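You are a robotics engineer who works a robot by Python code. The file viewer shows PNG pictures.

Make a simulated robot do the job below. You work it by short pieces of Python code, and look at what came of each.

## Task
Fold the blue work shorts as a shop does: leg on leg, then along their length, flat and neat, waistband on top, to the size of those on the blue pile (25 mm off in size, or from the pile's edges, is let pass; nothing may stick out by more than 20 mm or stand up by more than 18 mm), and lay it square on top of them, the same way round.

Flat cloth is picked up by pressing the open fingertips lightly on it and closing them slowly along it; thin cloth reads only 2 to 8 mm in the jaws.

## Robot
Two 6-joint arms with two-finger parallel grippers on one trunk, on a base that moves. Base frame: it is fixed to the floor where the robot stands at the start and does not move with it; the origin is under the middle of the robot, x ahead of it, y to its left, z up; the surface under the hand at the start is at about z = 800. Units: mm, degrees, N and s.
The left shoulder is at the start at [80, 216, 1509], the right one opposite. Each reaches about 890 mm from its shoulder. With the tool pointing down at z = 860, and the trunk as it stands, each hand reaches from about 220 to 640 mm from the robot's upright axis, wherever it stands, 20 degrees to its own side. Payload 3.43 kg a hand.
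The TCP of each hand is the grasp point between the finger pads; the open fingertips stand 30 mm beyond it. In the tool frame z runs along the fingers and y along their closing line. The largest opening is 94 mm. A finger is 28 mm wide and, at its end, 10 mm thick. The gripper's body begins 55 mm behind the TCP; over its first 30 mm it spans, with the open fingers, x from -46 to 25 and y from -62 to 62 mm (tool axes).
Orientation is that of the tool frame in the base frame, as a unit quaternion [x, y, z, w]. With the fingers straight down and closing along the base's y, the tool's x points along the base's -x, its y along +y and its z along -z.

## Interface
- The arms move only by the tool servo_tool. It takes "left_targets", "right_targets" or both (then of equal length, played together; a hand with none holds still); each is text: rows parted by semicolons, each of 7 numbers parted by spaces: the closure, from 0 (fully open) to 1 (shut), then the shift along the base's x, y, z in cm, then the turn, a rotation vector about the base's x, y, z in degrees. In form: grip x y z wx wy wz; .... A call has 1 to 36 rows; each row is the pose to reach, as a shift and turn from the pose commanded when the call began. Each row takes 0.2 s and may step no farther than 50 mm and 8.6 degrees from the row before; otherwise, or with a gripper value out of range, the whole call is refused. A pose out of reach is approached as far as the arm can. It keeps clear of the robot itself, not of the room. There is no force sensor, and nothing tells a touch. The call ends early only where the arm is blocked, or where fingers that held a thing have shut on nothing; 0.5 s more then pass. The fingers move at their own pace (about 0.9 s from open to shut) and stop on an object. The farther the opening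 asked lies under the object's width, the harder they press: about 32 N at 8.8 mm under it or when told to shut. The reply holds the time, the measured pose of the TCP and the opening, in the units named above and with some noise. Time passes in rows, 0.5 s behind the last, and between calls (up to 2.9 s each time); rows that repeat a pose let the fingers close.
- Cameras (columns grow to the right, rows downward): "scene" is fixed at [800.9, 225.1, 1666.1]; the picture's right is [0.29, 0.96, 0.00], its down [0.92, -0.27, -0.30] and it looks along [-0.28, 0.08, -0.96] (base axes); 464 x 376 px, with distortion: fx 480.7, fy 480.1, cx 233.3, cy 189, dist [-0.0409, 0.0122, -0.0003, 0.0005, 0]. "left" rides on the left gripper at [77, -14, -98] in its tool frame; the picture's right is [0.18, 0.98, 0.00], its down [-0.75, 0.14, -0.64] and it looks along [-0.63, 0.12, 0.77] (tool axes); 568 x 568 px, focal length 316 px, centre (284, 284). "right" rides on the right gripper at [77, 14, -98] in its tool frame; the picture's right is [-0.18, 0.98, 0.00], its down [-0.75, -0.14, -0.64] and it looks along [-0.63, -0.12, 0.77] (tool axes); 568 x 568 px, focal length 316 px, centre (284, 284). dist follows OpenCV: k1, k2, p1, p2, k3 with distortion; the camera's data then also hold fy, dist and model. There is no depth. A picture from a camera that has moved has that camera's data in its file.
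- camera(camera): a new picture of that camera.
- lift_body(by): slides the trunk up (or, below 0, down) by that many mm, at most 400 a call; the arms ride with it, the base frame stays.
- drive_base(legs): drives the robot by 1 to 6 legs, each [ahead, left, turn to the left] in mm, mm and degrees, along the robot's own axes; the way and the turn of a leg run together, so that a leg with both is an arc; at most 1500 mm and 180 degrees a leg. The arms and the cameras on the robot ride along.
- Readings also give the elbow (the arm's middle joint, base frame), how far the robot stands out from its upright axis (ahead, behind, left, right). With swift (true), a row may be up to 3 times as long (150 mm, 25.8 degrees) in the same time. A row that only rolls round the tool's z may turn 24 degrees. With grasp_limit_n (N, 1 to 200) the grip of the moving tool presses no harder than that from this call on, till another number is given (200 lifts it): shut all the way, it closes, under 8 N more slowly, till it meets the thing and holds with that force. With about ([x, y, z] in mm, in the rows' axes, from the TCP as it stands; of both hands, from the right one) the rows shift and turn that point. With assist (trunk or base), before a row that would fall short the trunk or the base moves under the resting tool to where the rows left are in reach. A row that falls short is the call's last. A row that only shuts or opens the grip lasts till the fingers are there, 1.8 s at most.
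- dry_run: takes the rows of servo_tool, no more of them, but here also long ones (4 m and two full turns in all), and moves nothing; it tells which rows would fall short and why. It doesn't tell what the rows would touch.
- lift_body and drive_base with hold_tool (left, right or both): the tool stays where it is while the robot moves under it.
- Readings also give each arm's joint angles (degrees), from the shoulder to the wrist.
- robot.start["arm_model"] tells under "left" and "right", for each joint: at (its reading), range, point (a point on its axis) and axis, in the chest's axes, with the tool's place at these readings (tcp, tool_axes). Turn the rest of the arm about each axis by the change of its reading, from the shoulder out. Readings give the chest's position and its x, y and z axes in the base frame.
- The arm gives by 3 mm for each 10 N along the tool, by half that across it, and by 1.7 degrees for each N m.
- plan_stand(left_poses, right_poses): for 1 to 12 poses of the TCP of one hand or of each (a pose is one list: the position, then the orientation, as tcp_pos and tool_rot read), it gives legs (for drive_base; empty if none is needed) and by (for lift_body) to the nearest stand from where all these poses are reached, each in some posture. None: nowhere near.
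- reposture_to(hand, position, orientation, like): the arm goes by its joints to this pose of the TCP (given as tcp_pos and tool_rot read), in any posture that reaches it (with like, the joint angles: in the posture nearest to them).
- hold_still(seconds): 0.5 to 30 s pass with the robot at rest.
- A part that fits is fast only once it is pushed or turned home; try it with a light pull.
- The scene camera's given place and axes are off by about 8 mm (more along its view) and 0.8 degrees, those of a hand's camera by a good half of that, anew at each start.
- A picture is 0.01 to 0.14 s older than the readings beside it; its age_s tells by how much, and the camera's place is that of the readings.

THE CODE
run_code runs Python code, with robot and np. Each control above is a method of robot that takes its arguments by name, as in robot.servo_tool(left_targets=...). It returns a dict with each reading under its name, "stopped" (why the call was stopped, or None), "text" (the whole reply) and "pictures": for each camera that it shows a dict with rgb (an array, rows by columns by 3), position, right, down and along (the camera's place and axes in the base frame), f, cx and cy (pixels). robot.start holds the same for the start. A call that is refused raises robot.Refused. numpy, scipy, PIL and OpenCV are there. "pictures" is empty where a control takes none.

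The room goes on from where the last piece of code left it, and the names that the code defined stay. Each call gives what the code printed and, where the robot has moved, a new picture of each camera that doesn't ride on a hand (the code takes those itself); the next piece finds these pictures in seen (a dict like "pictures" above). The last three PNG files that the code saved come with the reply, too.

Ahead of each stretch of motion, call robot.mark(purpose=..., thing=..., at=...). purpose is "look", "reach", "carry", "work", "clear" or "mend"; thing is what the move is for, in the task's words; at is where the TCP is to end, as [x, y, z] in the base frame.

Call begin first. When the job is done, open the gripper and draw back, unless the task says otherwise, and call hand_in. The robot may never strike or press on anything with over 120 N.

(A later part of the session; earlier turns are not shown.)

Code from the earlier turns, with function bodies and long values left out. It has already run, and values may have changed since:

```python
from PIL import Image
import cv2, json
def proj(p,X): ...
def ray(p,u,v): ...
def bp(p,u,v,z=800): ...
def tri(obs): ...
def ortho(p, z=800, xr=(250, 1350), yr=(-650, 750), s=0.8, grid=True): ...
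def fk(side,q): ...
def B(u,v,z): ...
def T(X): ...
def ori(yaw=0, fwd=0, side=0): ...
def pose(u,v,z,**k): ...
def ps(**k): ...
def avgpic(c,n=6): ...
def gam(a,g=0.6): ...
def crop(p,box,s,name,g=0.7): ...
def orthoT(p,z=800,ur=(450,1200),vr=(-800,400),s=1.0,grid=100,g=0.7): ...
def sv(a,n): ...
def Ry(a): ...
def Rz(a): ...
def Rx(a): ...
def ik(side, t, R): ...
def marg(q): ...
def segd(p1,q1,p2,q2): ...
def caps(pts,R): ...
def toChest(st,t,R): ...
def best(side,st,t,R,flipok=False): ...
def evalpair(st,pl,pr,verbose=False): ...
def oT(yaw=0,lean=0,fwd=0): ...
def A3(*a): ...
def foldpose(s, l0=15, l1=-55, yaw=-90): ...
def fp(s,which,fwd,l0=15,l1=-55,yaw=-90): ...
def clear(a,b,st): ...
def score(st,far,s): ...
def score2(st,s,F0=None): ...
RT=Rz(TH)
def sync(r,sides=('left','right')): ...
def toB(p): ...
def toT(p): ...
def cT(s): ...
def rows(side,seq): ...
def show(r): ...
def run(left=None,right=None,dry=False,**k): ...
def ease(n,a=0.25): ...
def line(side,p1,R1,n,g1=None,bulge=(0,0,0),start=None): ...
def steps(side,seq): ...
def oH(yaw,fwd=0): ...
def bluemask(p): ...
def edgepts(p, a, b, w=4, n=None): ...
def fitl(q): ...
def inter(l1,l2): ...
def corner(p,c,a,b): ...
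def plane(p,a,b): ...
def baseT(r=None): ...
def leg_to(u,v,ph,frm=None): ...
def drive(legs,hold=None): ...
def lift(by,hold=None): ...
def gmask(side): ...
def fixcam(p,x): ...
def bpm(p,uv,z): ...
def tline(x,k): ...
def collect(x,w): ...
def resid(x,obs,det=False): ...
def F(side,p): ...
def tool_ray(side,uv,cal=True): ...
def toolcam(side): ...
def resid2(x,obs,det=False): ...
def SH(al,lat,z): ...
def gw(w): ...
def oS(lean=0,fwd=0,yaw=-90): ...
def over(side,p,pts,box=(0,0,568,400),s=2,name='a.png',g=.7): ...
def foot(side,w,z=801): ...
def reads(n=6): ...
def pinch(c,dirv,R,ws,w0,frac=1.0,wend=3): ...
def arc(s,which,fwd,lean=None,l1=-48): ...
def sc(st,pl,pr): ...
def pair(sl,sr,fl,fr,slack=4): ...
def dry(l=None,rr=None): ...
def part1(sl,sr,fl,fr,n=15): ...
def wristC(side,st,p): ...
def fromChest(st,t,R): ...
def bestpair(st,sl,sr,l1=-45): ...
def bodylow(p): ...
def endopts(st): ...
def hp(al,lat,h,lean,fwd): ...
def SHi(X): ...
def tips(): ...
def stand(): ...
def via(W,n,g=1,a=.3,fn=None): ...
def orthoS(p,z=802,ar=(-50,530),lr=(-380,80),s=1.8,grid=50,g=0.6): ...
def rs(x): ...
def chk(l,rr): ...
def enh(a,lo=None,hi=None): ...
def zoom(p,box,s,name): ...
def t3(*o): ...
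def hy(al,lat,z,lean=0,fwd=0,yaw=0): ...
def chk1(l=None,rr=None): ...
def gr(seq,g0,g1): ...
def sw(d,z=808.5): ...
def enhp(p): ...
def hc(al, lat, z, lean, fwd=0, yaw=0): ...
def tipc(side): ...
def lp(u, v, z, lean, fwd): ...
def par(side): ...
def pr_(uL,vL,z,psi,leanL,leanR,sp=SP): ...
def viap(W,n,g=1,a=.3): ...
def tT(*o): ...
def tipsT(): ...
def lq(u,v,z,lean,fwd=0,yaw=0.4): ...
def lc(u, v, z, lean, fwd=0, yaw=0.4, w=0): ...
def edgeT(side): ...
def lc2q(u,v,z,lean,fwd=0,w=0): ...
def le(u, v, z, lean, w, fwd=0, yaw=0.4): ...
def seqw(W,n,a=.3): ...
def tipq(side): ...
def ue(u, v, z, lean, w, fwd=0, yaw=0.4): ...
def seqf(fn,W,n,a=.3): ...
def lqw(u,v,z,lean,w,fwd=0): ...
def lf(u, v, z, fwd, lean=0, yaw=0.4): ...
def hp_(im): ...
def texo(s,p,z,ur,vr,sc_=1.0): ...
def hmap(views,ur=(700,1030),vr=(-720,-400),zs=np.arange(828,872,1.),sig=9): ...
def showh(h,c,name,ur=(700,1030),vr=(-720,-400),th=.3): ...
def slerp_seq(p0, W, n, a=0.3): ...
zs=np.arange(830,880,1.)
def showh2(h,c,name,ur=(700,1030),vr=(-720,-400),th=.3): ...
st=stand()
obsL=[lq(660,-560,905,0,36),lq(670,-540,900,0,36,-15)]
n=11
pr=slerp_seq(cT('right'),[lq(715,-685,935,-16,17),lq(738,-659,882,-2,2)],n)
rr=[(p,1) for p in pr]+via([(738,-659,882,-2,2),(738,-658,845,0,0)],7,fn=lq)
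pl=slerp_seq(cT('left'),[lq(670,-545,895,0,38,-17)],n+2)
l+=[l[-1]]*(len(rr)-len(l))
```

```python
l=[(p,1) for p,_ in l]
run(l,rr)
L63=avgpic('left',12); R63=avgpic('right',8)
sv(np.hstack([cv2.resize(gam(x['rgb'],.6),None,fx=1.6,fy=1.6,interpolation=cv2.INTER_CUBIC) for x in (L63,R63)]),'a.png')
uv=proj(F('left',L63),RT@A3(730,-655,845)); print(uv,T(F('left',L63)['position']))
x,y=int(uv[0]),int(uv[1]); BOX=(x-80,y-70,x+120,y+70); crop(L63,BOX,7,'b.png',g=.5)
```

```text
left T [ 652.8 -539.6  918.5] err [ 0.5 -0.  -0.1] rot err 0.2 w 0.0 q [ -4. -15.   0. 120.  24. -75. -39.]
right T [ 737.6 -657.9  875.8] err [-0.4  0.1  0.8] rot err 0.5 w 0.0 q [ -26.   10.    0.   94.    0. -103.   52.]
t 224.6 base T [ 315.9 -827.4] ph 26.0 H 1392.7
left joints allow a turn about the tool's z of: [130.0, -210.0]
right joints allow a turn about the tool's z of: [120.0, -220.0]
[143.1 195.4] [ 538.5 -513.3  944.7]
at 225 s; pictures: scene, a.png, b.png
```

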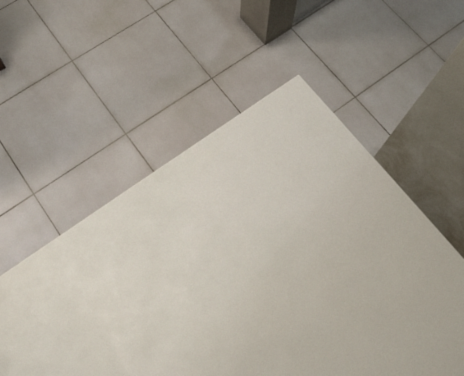

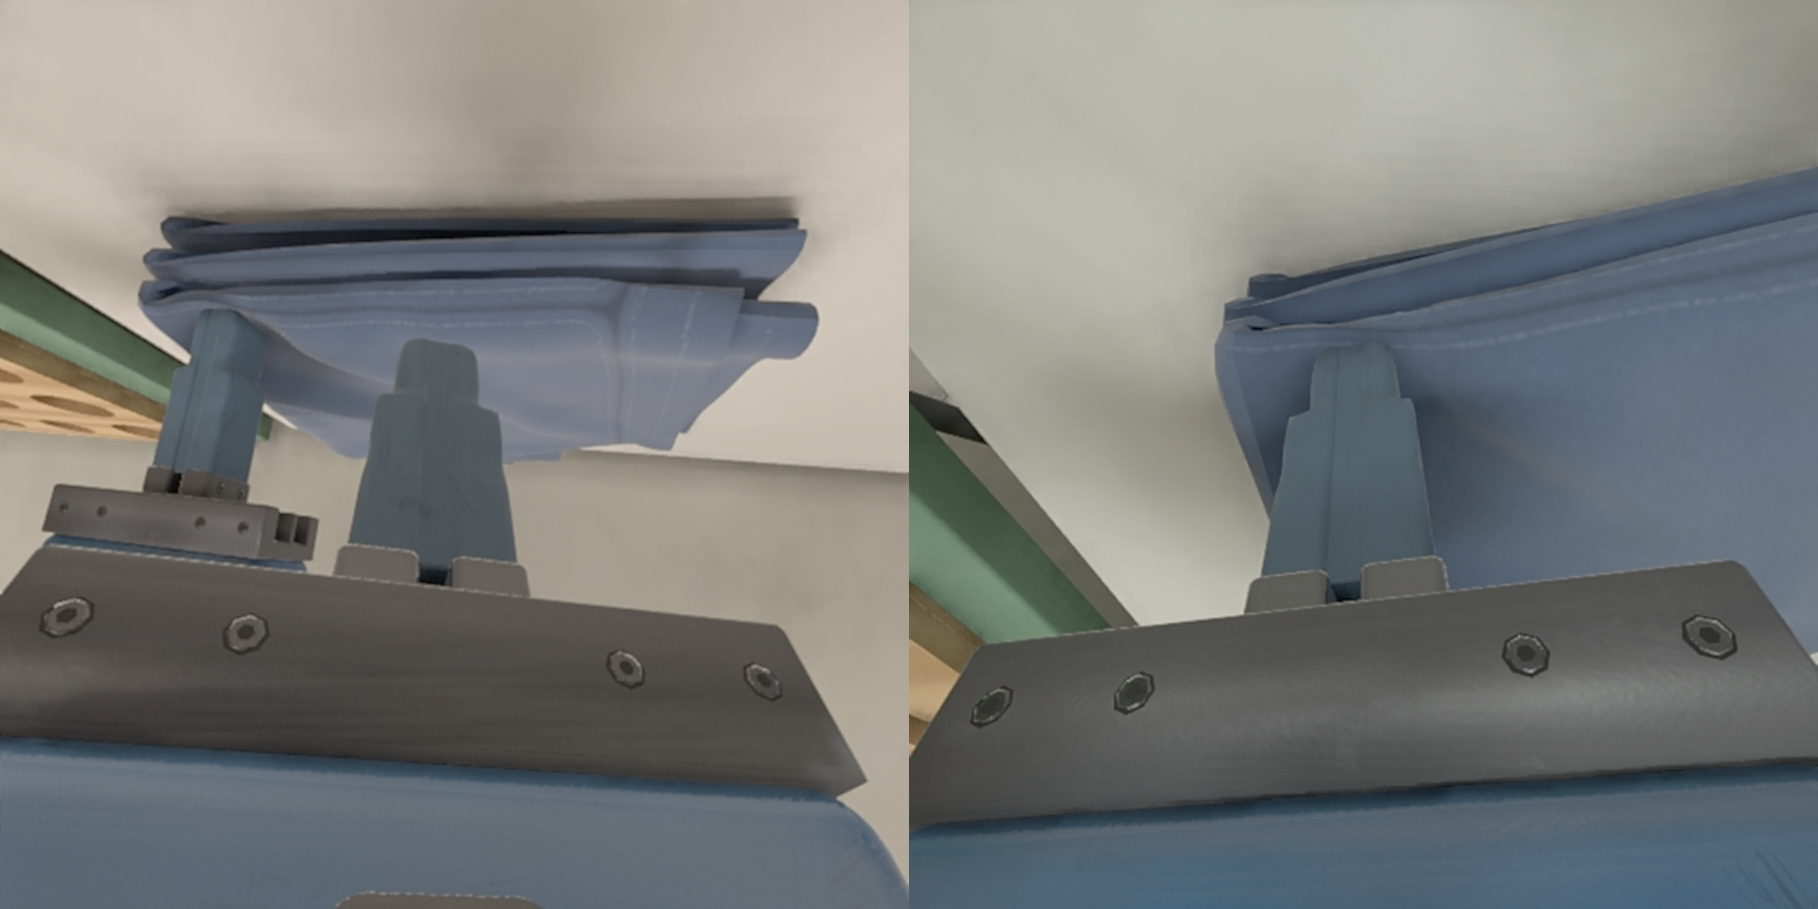

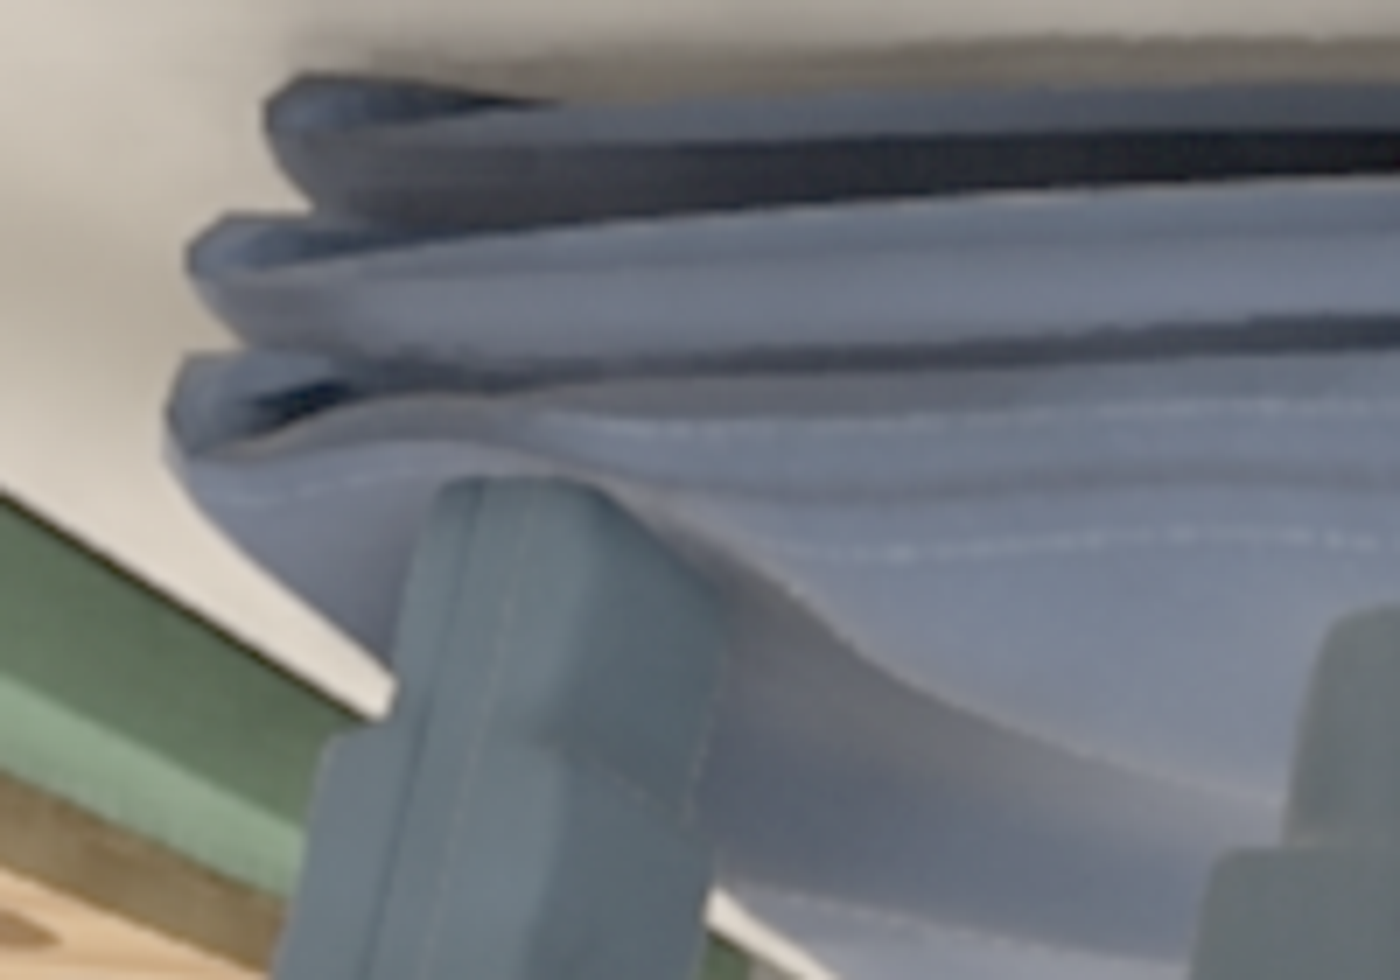

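```python
rr=via([(738,-658,845,0,0),(735,-661,843.5,0,0),(733,-662,838.5,0,0)],5,fn=lq); rr+=[rr[-1]]*3
if chk1(None,rr):
    robot.mark(purpose="work",thing="near corner of the fold of the blue shorts, pressed flat",at=[float(x) for x in toB(rr[-1][0])[0]])
    run(None,rr)
    L64=avgpic('left',8)
    rr=via([(733,-662,838.5,0,0),(734,-662,865,0,1),(742,-664,888,-3,3)],7,fn=lq)
    if chk1(None,rr):
        robot.mark(purpose="clear",thing="near corner of the fold of the blue shorts",at=[float(x) for x in toB(rr[-1][0])[0]])
        run(None,rr)
    L65=avgpic('left',16); R65=avgpic('right',16)
    f_=lambda p:np.array(Image.fromarray(gam(p['rgb'],.5)).crop((70,125,270,265)).resize((1000,700),Image.BICUBIC))
    sv(np.vstack([f_(L64),f_(L65)]),'a.png')
    sv(np.hstack([cv2.resize(gam(x['rgb'],.6),None,fx=1.6,fy=1.6,interpolation=cv2.INTER_CUBIC) for x in (L65,R65)]),'b.png')
    rowsI=[]
    for z in (850,855,860,865):
        ims=[hp_(orthoT(F(s,p),z=z,ur=(695,785),vr=(-715,-540),s=4,grid=0,g=1)) for s,p in (('left',L65),('right',R65))]
        x=np.ascontiguousarray(np.dstack([ims[0],ims[1],ims[1]])); cv2.putText(x,'z=%d'%z,(5,20),0,.7,(255,255,0),2)
        for v in range(-700,-540,25): cv2.putText(x,str(v),(int((-540-v)*4)-18,355),0,.45,(255,255,0),1)
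        for u in range(725,785,25): cv2.putText(x,str(u),(2,int((785-u)*4)+4),0,.45,(255,255,0),1)
        rowsI.append(x)
    sv(np.vstack([np.hstack(rowsI[:2]),np.hstack(rowsI[2:])]),'c.png')
    print(T(F('right',R65)['position']))
```

```text
R [3. 0.] low 924
min margins [26 11 55] [0 0 3]
every row is in reach
left T [ 652.8 -539.6  918.5] err [ 0.5 -0.  -0.1] rot err 0.2 w 0.0 q [ -4. -15.   0. 120.  24. -75. -39.]
right T [ 732.9 -660.9  871.4] err [-0.1  1.1  2.9] rot err 0.6 w 0.0 q [ -26.    9.    0.   94.    0. -103.   52.]
t 226.4 base T [ 315.9 -827.4] ph 26.0 H 1392.7
right joints allow a turn about the tool's z of: [120.0, -220.0]
R [10.8  1.4] low 926
min margins [26  7 55] [0 3 0]
every row is in reach
left T [ 653.  -539.6  918.5] err [ 0.7 -0.  -0.1] rot err 0.2 w 0.0 q [ -4. -15.   0. 120.  24. -75. -39.]
right T [ 739.4 -665.2  918.5] err [-1.1  0.4  0.6] rot err 0.5 w 0.0 q [ -26.    8.    0.  104.   -1. -107.   51.]
t 228.1 base T [ 315.9 -827.4] ph 26.0 H 1392.7
right joints allow a turn about the tool's z of: [120.0, -220.0]
[ 660.9 -657.6 1006.1]
at 228 s; pictures: scene, a.png, b.png, c.png
```

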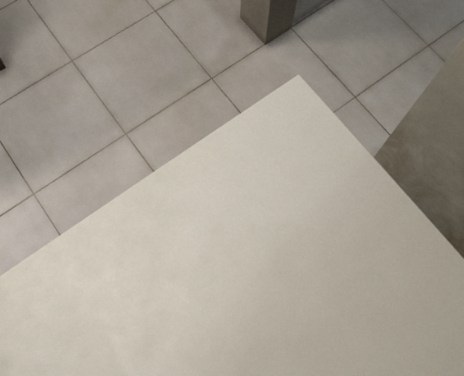

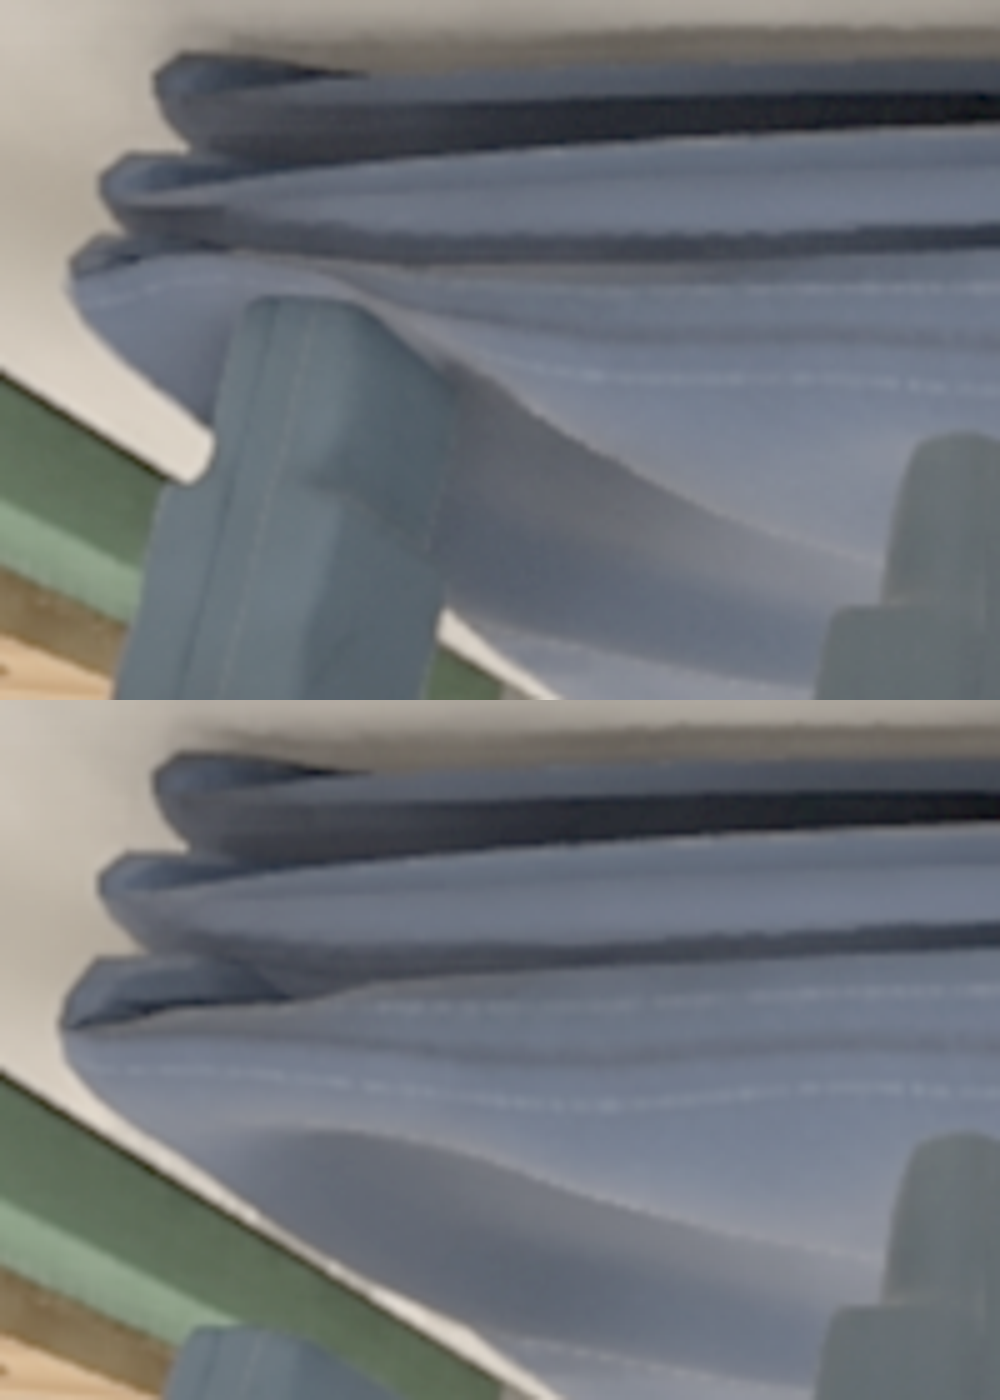

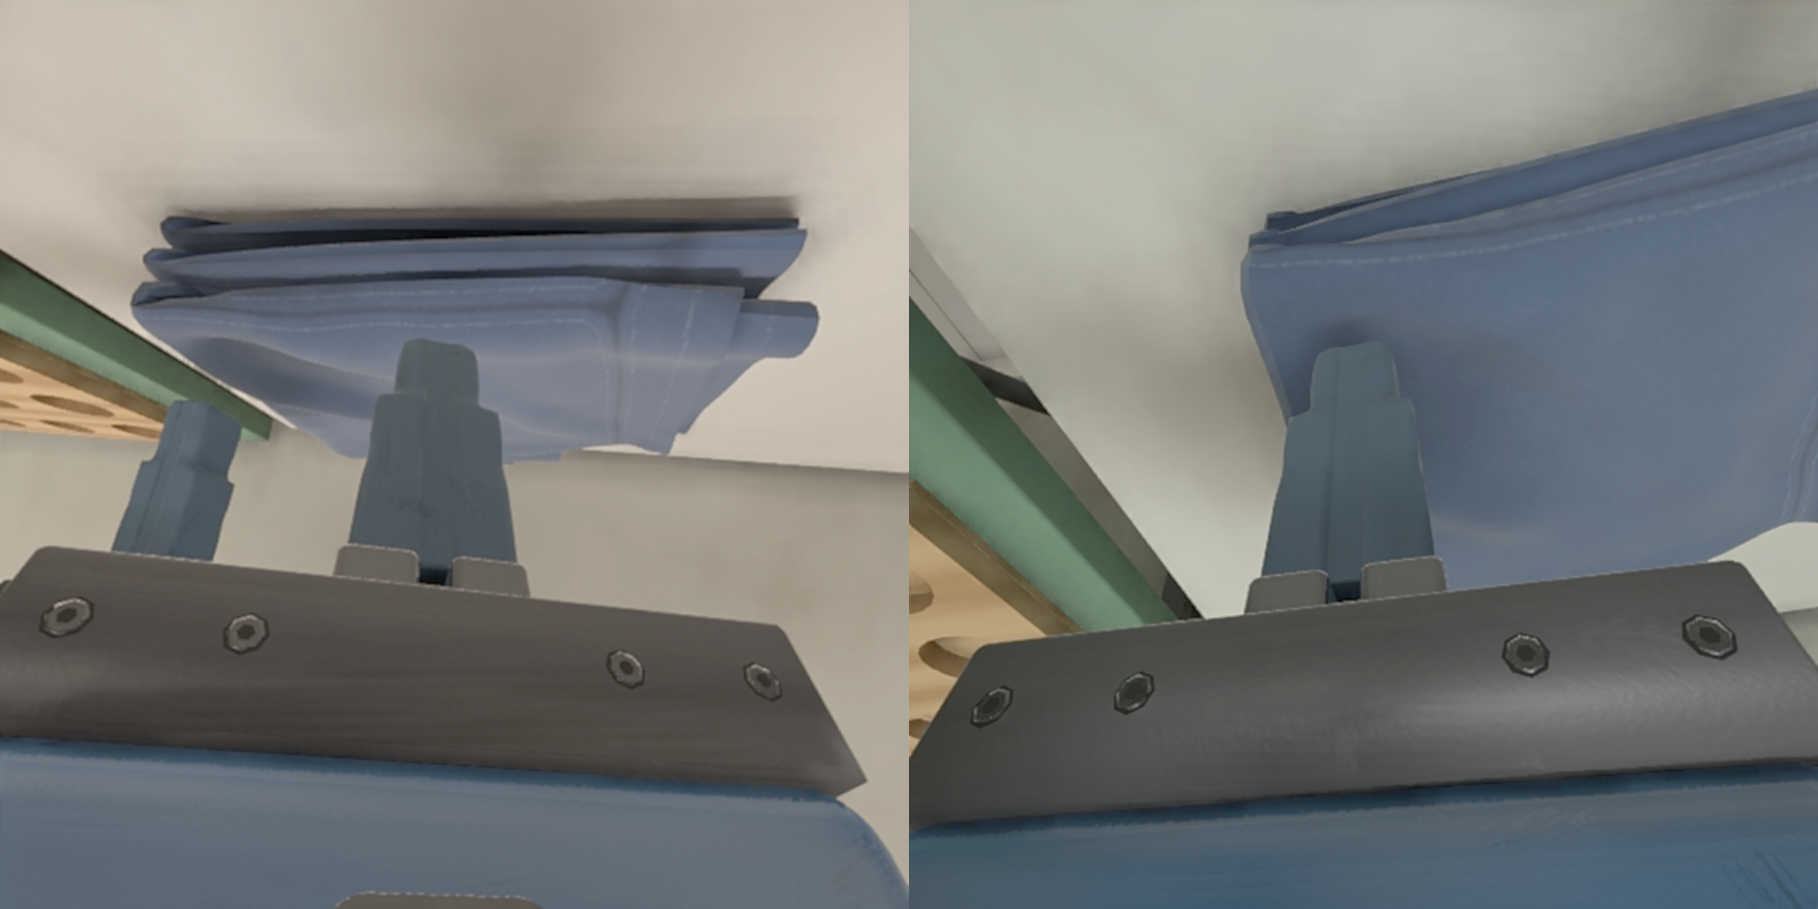

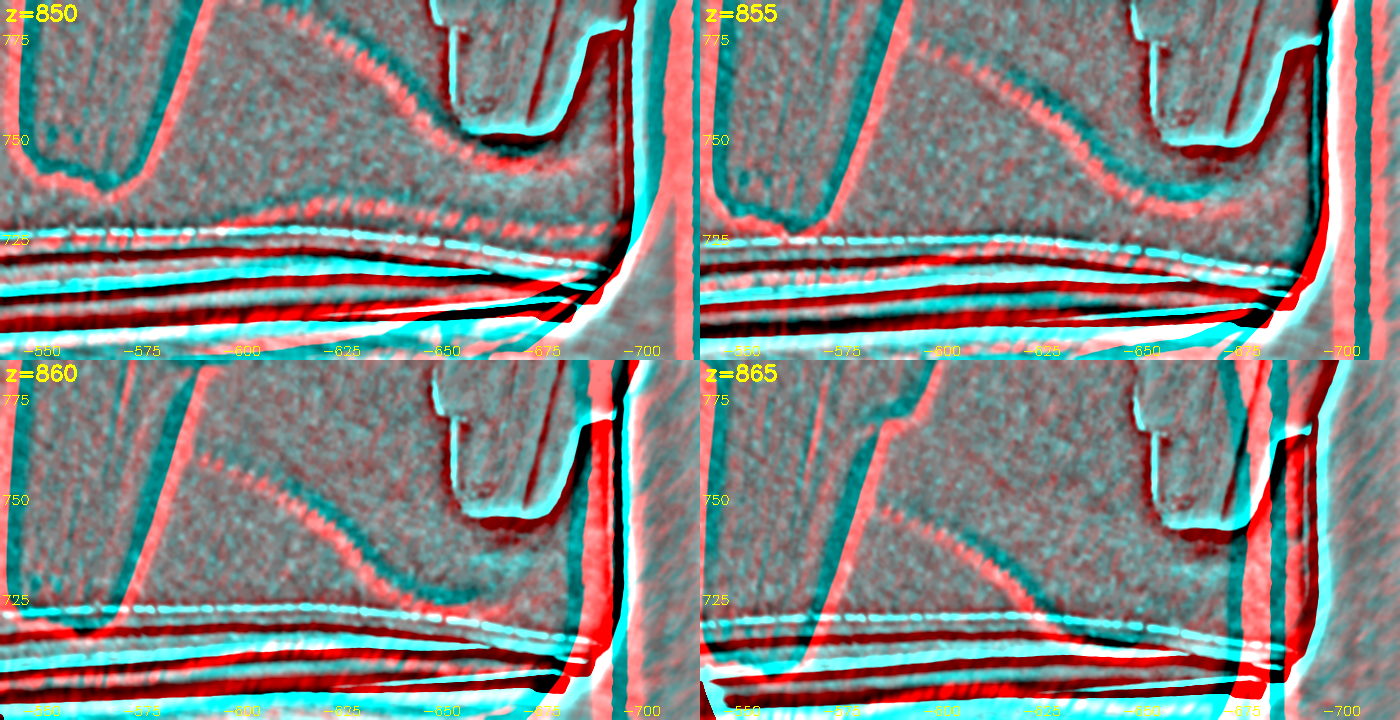

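```python
L65=avgpic('left',30); R65=avgpic('right',30)
h,c=hmap([('left',L65),('right',R65)],zs=zs,sig=8); showh2(h,c,'a.png',th=.3)
g=orthoT(F('right',R65),z=852,ur=(690,900),vr=(-720,-460),s=4,grid=0,g=1).astype(np.float32).mean(2)
g=cv2.GaussianBlur(g,(0,0),3); lo,hi=np.percentile(g[200:750,100:700],[1,99]); g=np.clip((g-lo)/(hi-lo)*255,0,255).astype(np.uint8); g=np.ascontiguousarray(np.dstack([g]*3))
for v in range(-700,-460,25):
    for u in range(700,900,25): cv2.drawMarker(g,(int((-460-v)*4),int((900-u)*4)),(255,255,0),cv2.MARKER_CROSS,6)
    cv2.putText(g,str(v),(int((-460-v)*4)-15,835),0,.45,(255,0,0),1)
for u in range(700,900,25): cv2.putText(g,str(u),(2,int((900-u)*4)+4),0,.45,(255,0,0),1)
sv(g,'b.png')
crop(L65,(60,160,530,300),3,'c.png',g=.6)
```

```text
at 228 s; pictures: a.png, b.png, c.png
```

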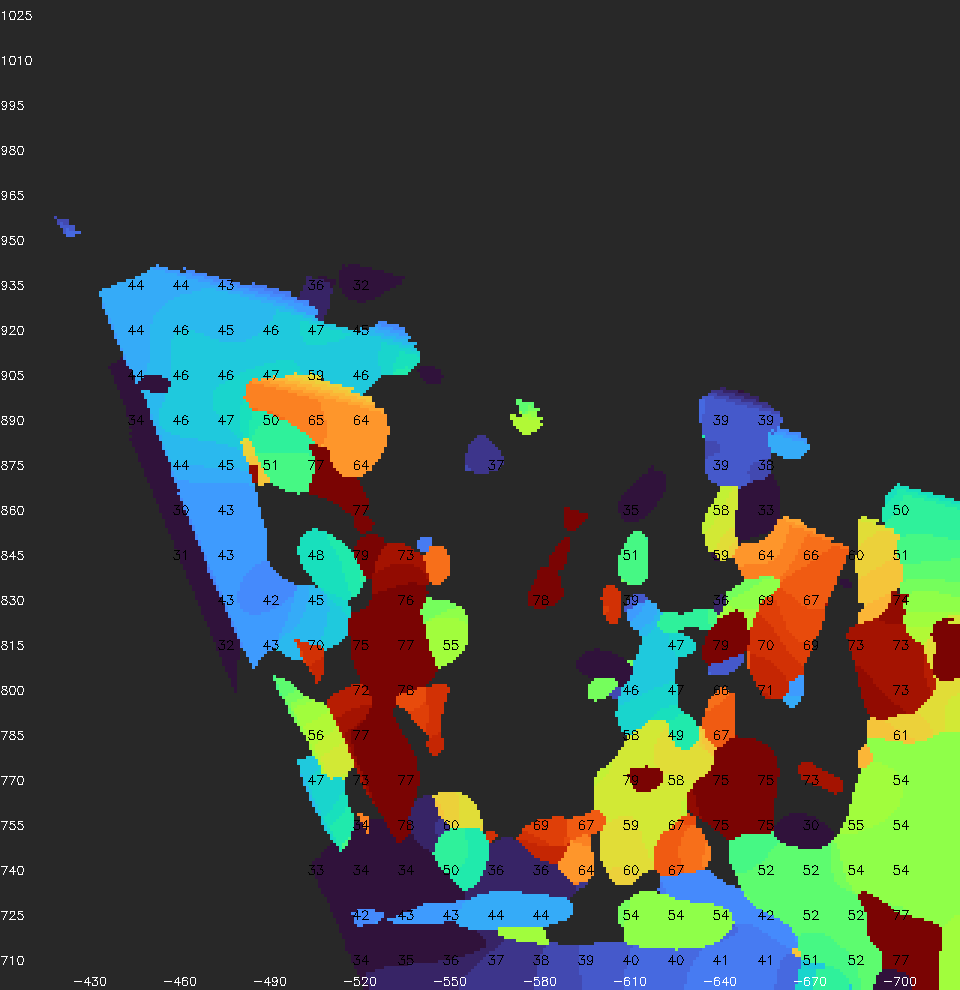

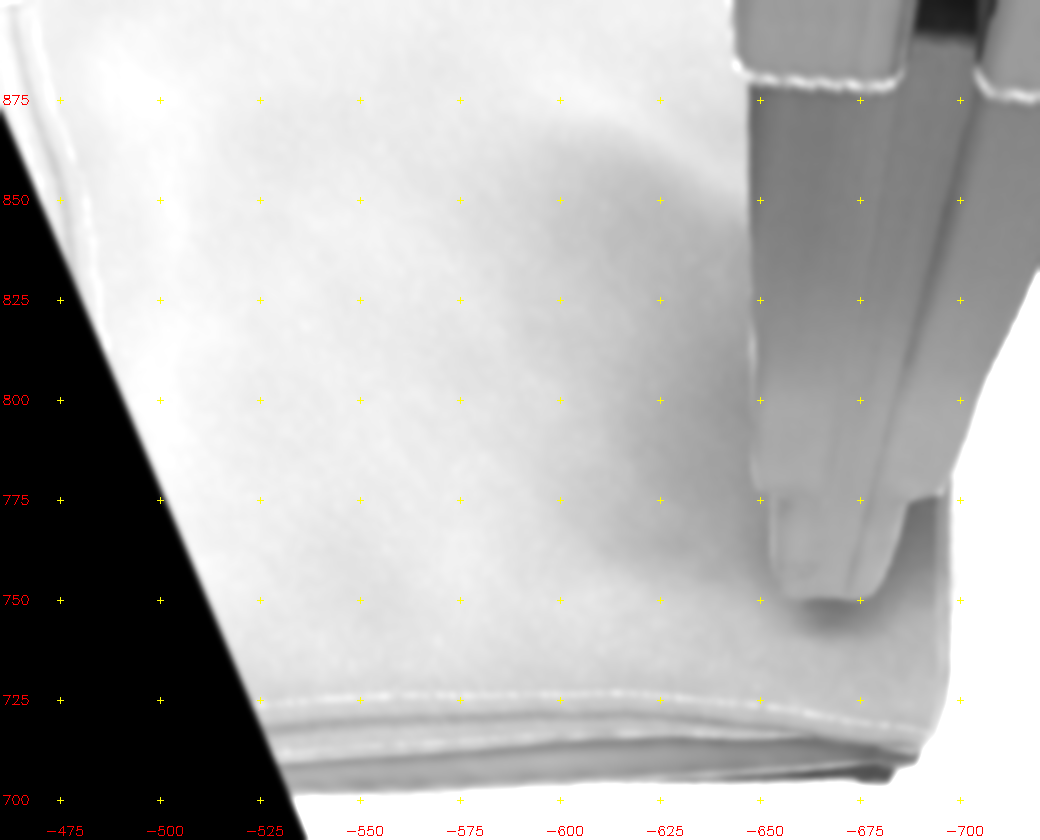

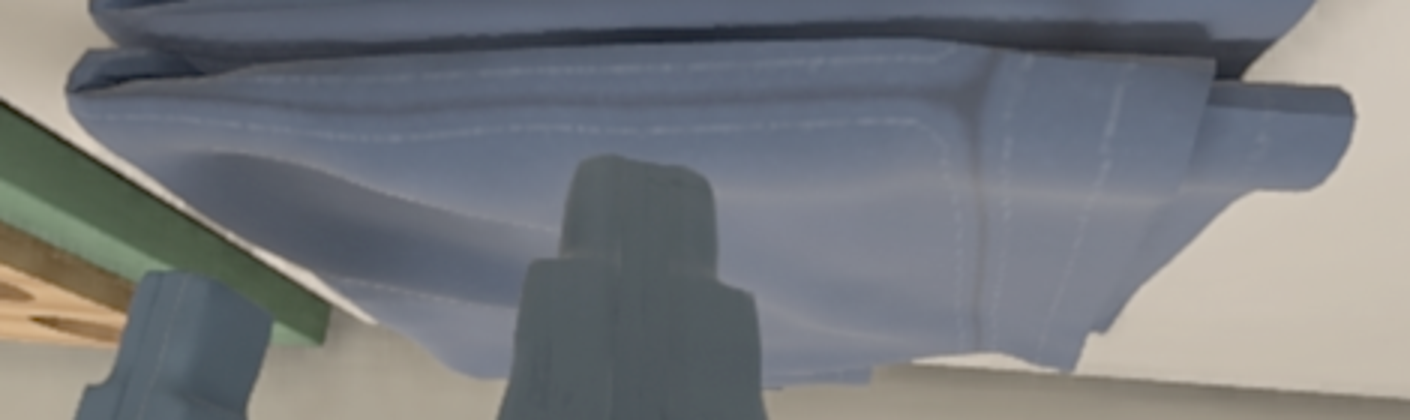

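```python
n=10
pl=slerp_seq(cT('left'),[lq(700,-480,895,0,20,-8),lq(729,-441,872,0,3)],n)
l=[(p,1) for p in pl]+via([(729,-441,872,0,3),(729,-441,848,0,0),(728,-441,834,0,0)],7,fn=lq); l+=[l[-1]]*3
pr=slerp_seq(cT('right'),[lq(765,-690,925,-22,6)],8)
rr=[(p,0) for p in pr]; rr+=[rr[-1]]*(len(l)-len(rr))
if chk1(l,rr):
    robot.mark(purpose="work",thing="waistband of the blue shorts, its centre fold pressed flat",at=[float(x) for x in toB(l[-1][0])[0]])
    run(l,rr)
    L66=avgpic('left',8); R66=avgpic('right',30)
    sv(np.hstack([cv2.resize(gam(x['rgb'],.6),None,fx=1.6,fy=1.6,interpolation=cv2.INTER_CUBIC) for x in (L66,R66)]),'a.png')
    h,c=hmap([('right',R65),('right',R66)],zs=zs,sig=7); showh2(h,c,'b.png',th=.3)
    print(T(F('right',R66)['position']))
```

```text
L [20.5  5.7] low 919
R [9.7 3.4] low 969
min margins [11  7 75] [9 0 0]
every row is in reach
left T [ 729.2 -441.   867.5] err [ 1.2 -0.   3.5] rot err 0.4 w 0.0 q [ -6.  18.   0.  81.   0. -99. -20.]
right T [ 760.9 -701.1  953.1] err [-1.1  0.1  0.4] rot err 0.2 w 94.0 q [-13.  -0.   0. 118.  13. -98.  44.]
t 232.2 base T [ 315.9 -827.4] ph 26.0 H 1392.7
left joints allow a turn about the tool's z of: [150.0, -190.0]
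right joints allow a turn about the tool's z of: [120.0, -210.0]
[ 678.6 -720.7 1035.5]
at 232 s; pictures: scene, a.png, b.png
```

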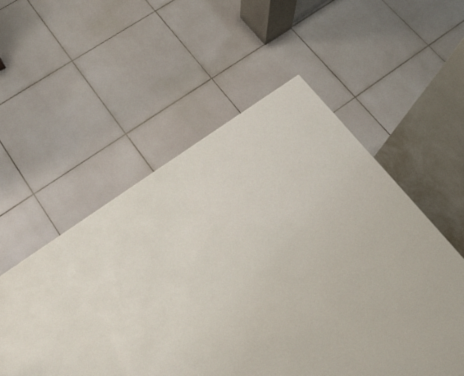

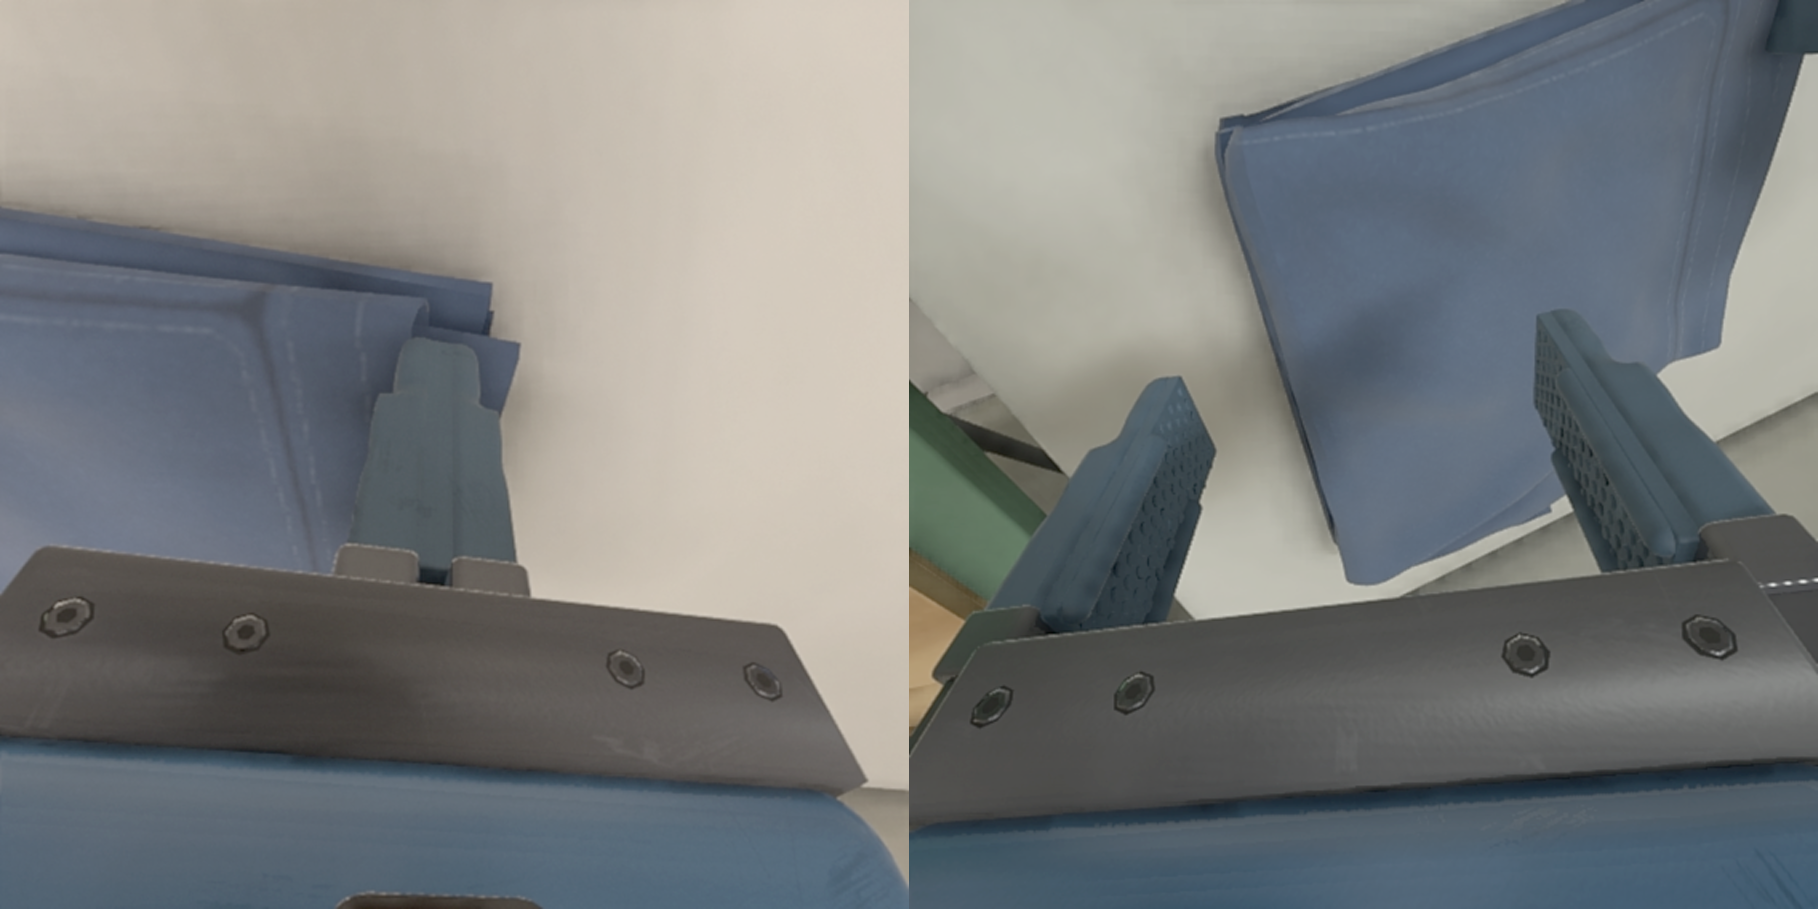

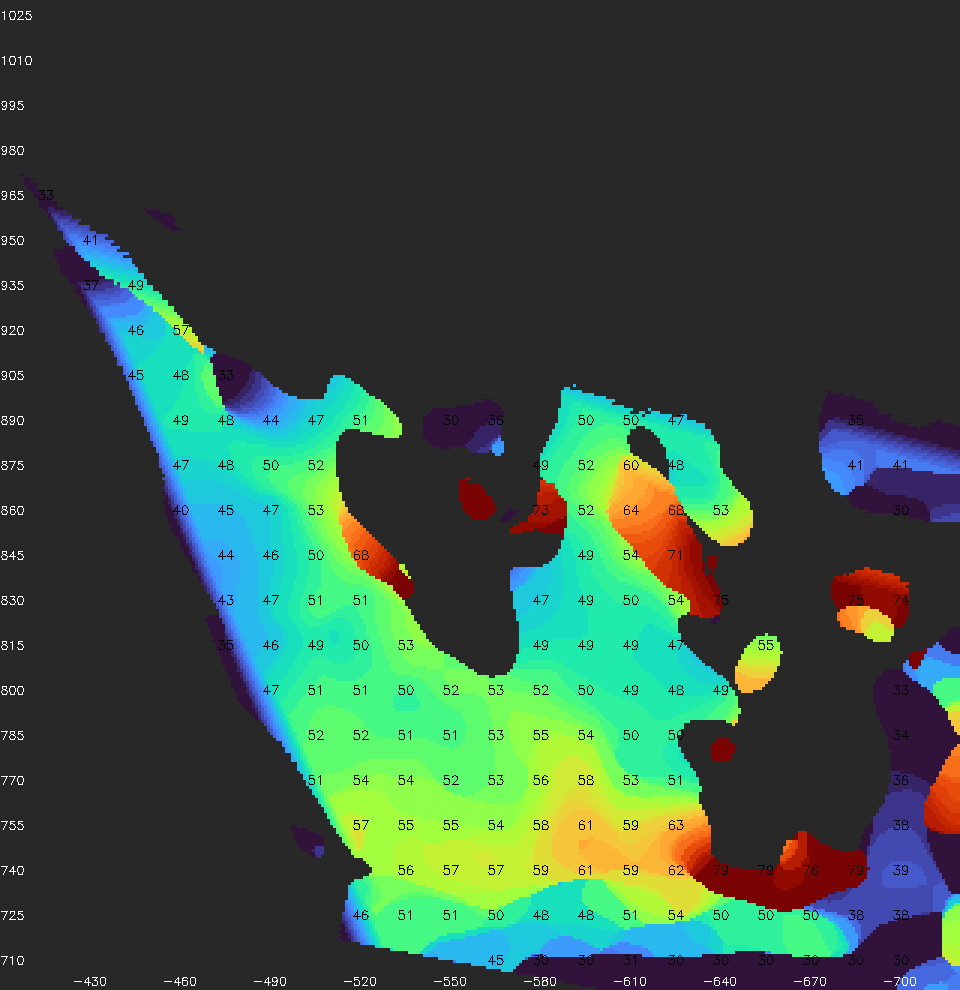

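```python
W=[(728,-441,834,0,0),(728,-443,866,0,1),(726,-500,882,0,3),(725,-562,870,0,1),(725,-565,849,0,0),(724,-565,834.5,0,0)]
l=via(W,17,fn=lq,a=.15); l=[(p,1+(gw(72)-1)*np.clip((i-3)/5,0,1)) for i,(p,_) in enumerate(l)]; l+=[l[-1]]*3
print([np.round(x[0][0]+30*x[0][1][:,2]) for x in l])
pr=slerp_seq(cT('right'),[lq(765,-775,925,-36,8)],7)
rr=[(p,0) for p in pr]; rr+=[rr[-1]]*(len(l)-len(rr))
if chk1(l,rr):
    robot.mark(purpose="work",thing="centre fold of the blue shorts, pressed flat",at=[float(x) for x in toB(l[-1][0])[0]])
    run(l,rr)
    L67=avgpic('left',8); R67=avgpic('right',8)
    sv(np.hstack([cv2.resize(gam(x['rgb'],.6),None,fx=1.6,fy=1.6,interpolation=cv2.INTER_CUBIC) for x in (L67,R67)]),'a.png')
```

```text
[array([ 728., -440.,  836.]), array([ 728., -438.,  843.]), array([ 728., -437.,  854.]), array([ 728., -441.,  864.]), array([ 728., -454.,  873.]), array([ 727., -474.,  879.]), array([ 726., -499.,  882.]), array([ 725., -524.,  881.]), array([ 725., -547.,  876.]), array([ 725., -563.,  870.]), array([ 725., -568.,  862.]), array([ 725., -567.,  855.]), array([ 725., -565.,  848.]), array([ 725., -564.,  842.]), array([ 724., -564.,  838.]), array([ 724., -565.,  835.]), array([ 724., -565.,  834.]), array([ 724., -565.,  834.]), array([ 724., -565.,  834.]), array([ 724., -565.,  834.])]
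L [25.7  0.9] low 920
R [18.7  2.9] low 954
min margins [ 8 17 79] [7 0 6]
every row is in reach
left T [ 724.9 -563.8  867.8] err [0.9 1.2 3.3] rot err 0.5 w 71.5 q [ -21.   12.    0.   89.    0. -101.   -4.]
right T [ 759.6 -792.3  949.4] err [-1.4  0.2  0.4] rot err 0.6 w 94.0 q [  9. -14.   0. 125.  31. -90.  25.]
t 236.4 base T [ 315.9 -827.4] ph 26.0 H 1392.7
left joints allow a turn about the tool's z of: [160.0, -170.0]
right joints allow a turn about the tool's z of: [140.0, -190.0]
at 236 s; pictures: scene, a.png
```

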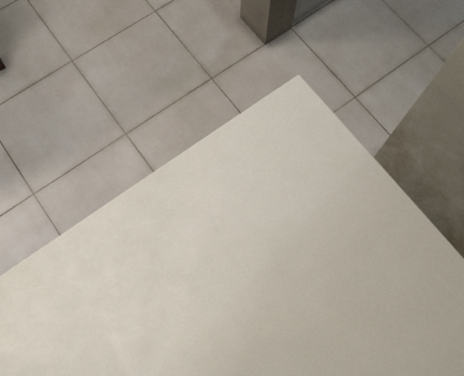

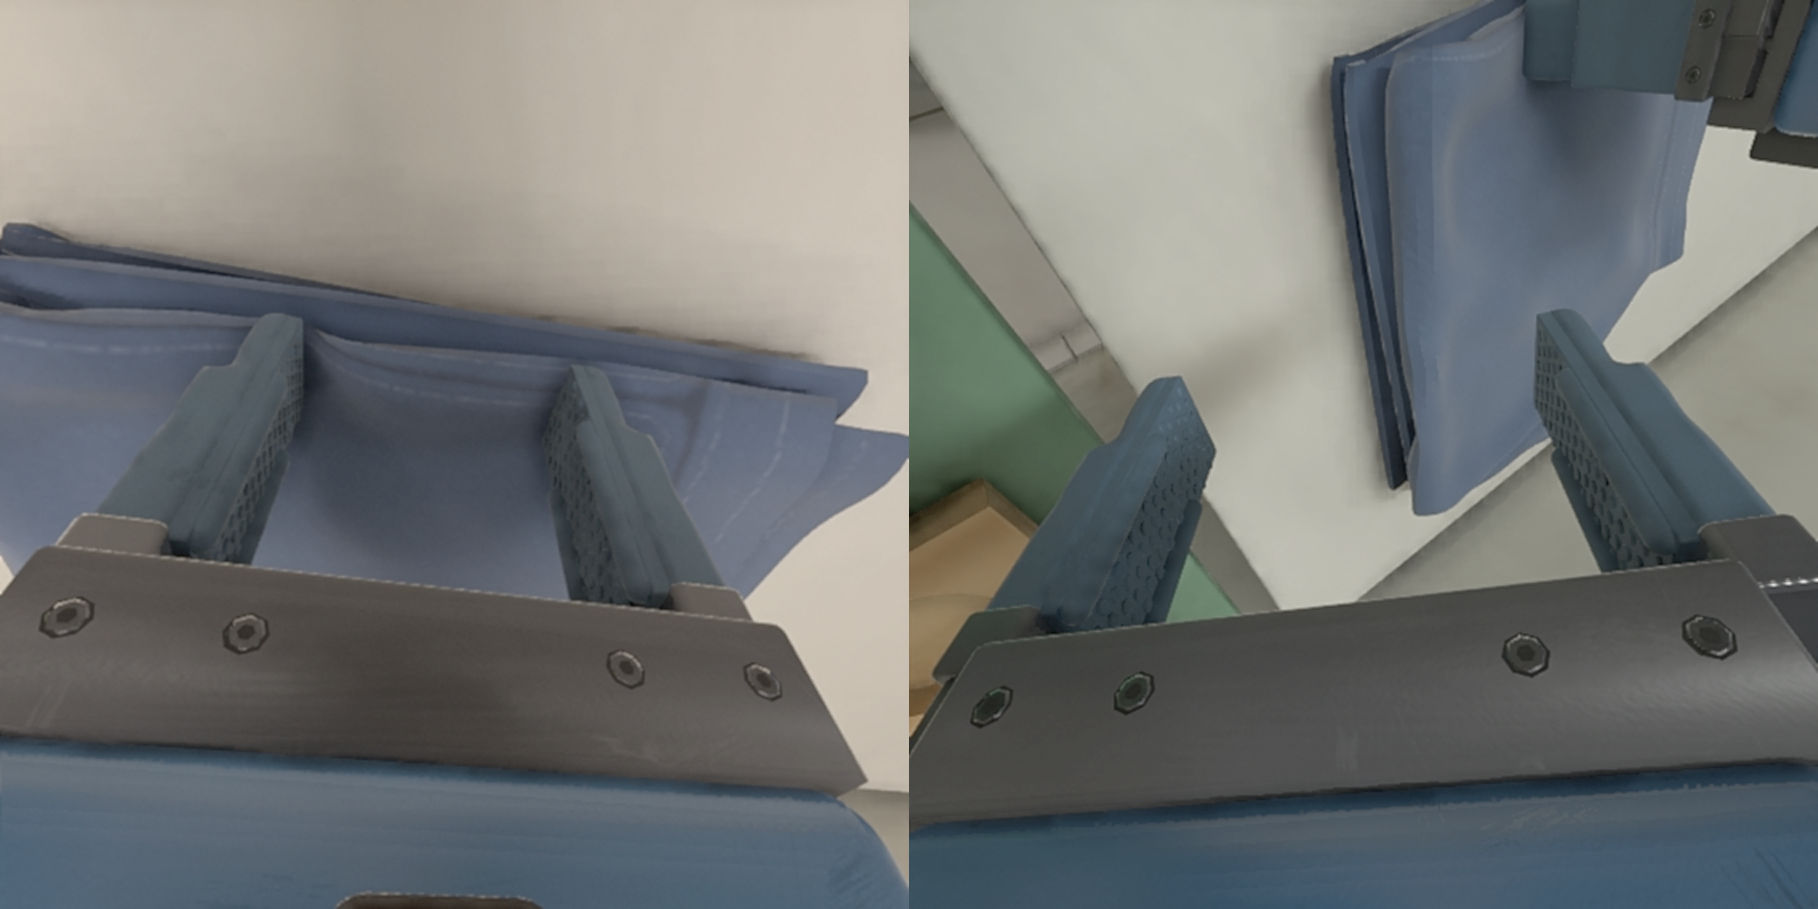

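```python
l=via([(724,-565,834.5,0,0),(725,-565,872,0,1),(735,-560,915,0,7)],8,fn=lq); l=[(p,gw(72)*(1-np.clip((i-3)/3,0,1))) for i,(p,_) in enumerate(l)]
if chk1(l,None):
    robot.mark(purpose="clear",thing="folded blue shorts",at=[float(x) for x in toB(l[-1][0])[0]])
    run(l,None)
    L68=avgpic('left',30); R68=avgpic('right',30)
    l=[(p,0) for p in slerp_seq(cT('left'),[lq(715,-490,950,0,14)],6)]
    if chk1(l,None):
        robot.mark(purpose="clear",thing="folded blue shorts",at=[float(x) for x in toB(l[-1][0])[0]])
        run(l,None)
    L69=avgpic('left',30); R69=avgpic('right',30)
    sv(np.hstack([cv2.resize(gam(x['rgb'],.6),None,fx=1.6,fy=1.6,interpolation=cv2.INTER_CUBIC) for x in (L68,L69)]),'a.png')
    h,c=hmap([('left',L68),('left',L69)],zs=zs,sig=7); showh2(h,c,'b.png',th=.3)
    sv(np.hstack([orthoT(F('left',L69),z=845,ur=(670,1050),vr=(-730,-380),s=2.6,grid=25,g=.55),orthoT(F('right',R69),z=845,ur=(670,1050),vr=(-730,-380),s=2.6,grid=25,g=.55)]),'c.png')
    print(T(F('left',L68)['position']),T(F('left',L69)['position']),T(F('right',R69)['position']))
```

```text
L [15.2  2.2] low 922
min margins [ 6 22 79] [5 0 0]
every row is in reach
left T [ 731.4 -559.9  945.4] err [0.  0.1 0.6] rot err 0.3 w 94.0 q [ -20.   12.    0.  103.    1. -108.   -5.]
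right T [ 760.1 -792.3  949.2] err [-0.8  0.2  0.2] rot err 0.6 w 94.0 q [  9. -14.   0. 125.  31. -90.  25.]
t 238.4 base T [ 315.9 -827.4] ph 26.0 H 1392.6
left joints allow a turn about the tool's z of: [160.0, -170.0]
L [19.4  1.7] low 998
min margins [ 6 22 79] [0 0 0]
every row is in reach
left T [ 708.  -490.1  979.3] err [ 0.3 -0.   0.2] rot err 0.3 w 94.0 q [  -9.    9.    0.  113.    4. -109.  -15.]
right T [ 760.2 -792.3  949.2] err [-0.7  0.2  0.2] rot err 0.6 w 94.0 q [  9. -14.   0. 125.  31. -90.  25.]
t 240.1 base T [ 315.9 -827.4] ph 26.0 H 1392.6
left joints allow a turn about the tool's z of: [150.0, -180.0]
[ 644.8 -568.5 1028. ] [ 612.5 -498.5 1051.4] [ 674.5 -829.8 1021.3]
at 240 s; pictures: scene, a.png, b.png, c.png
```

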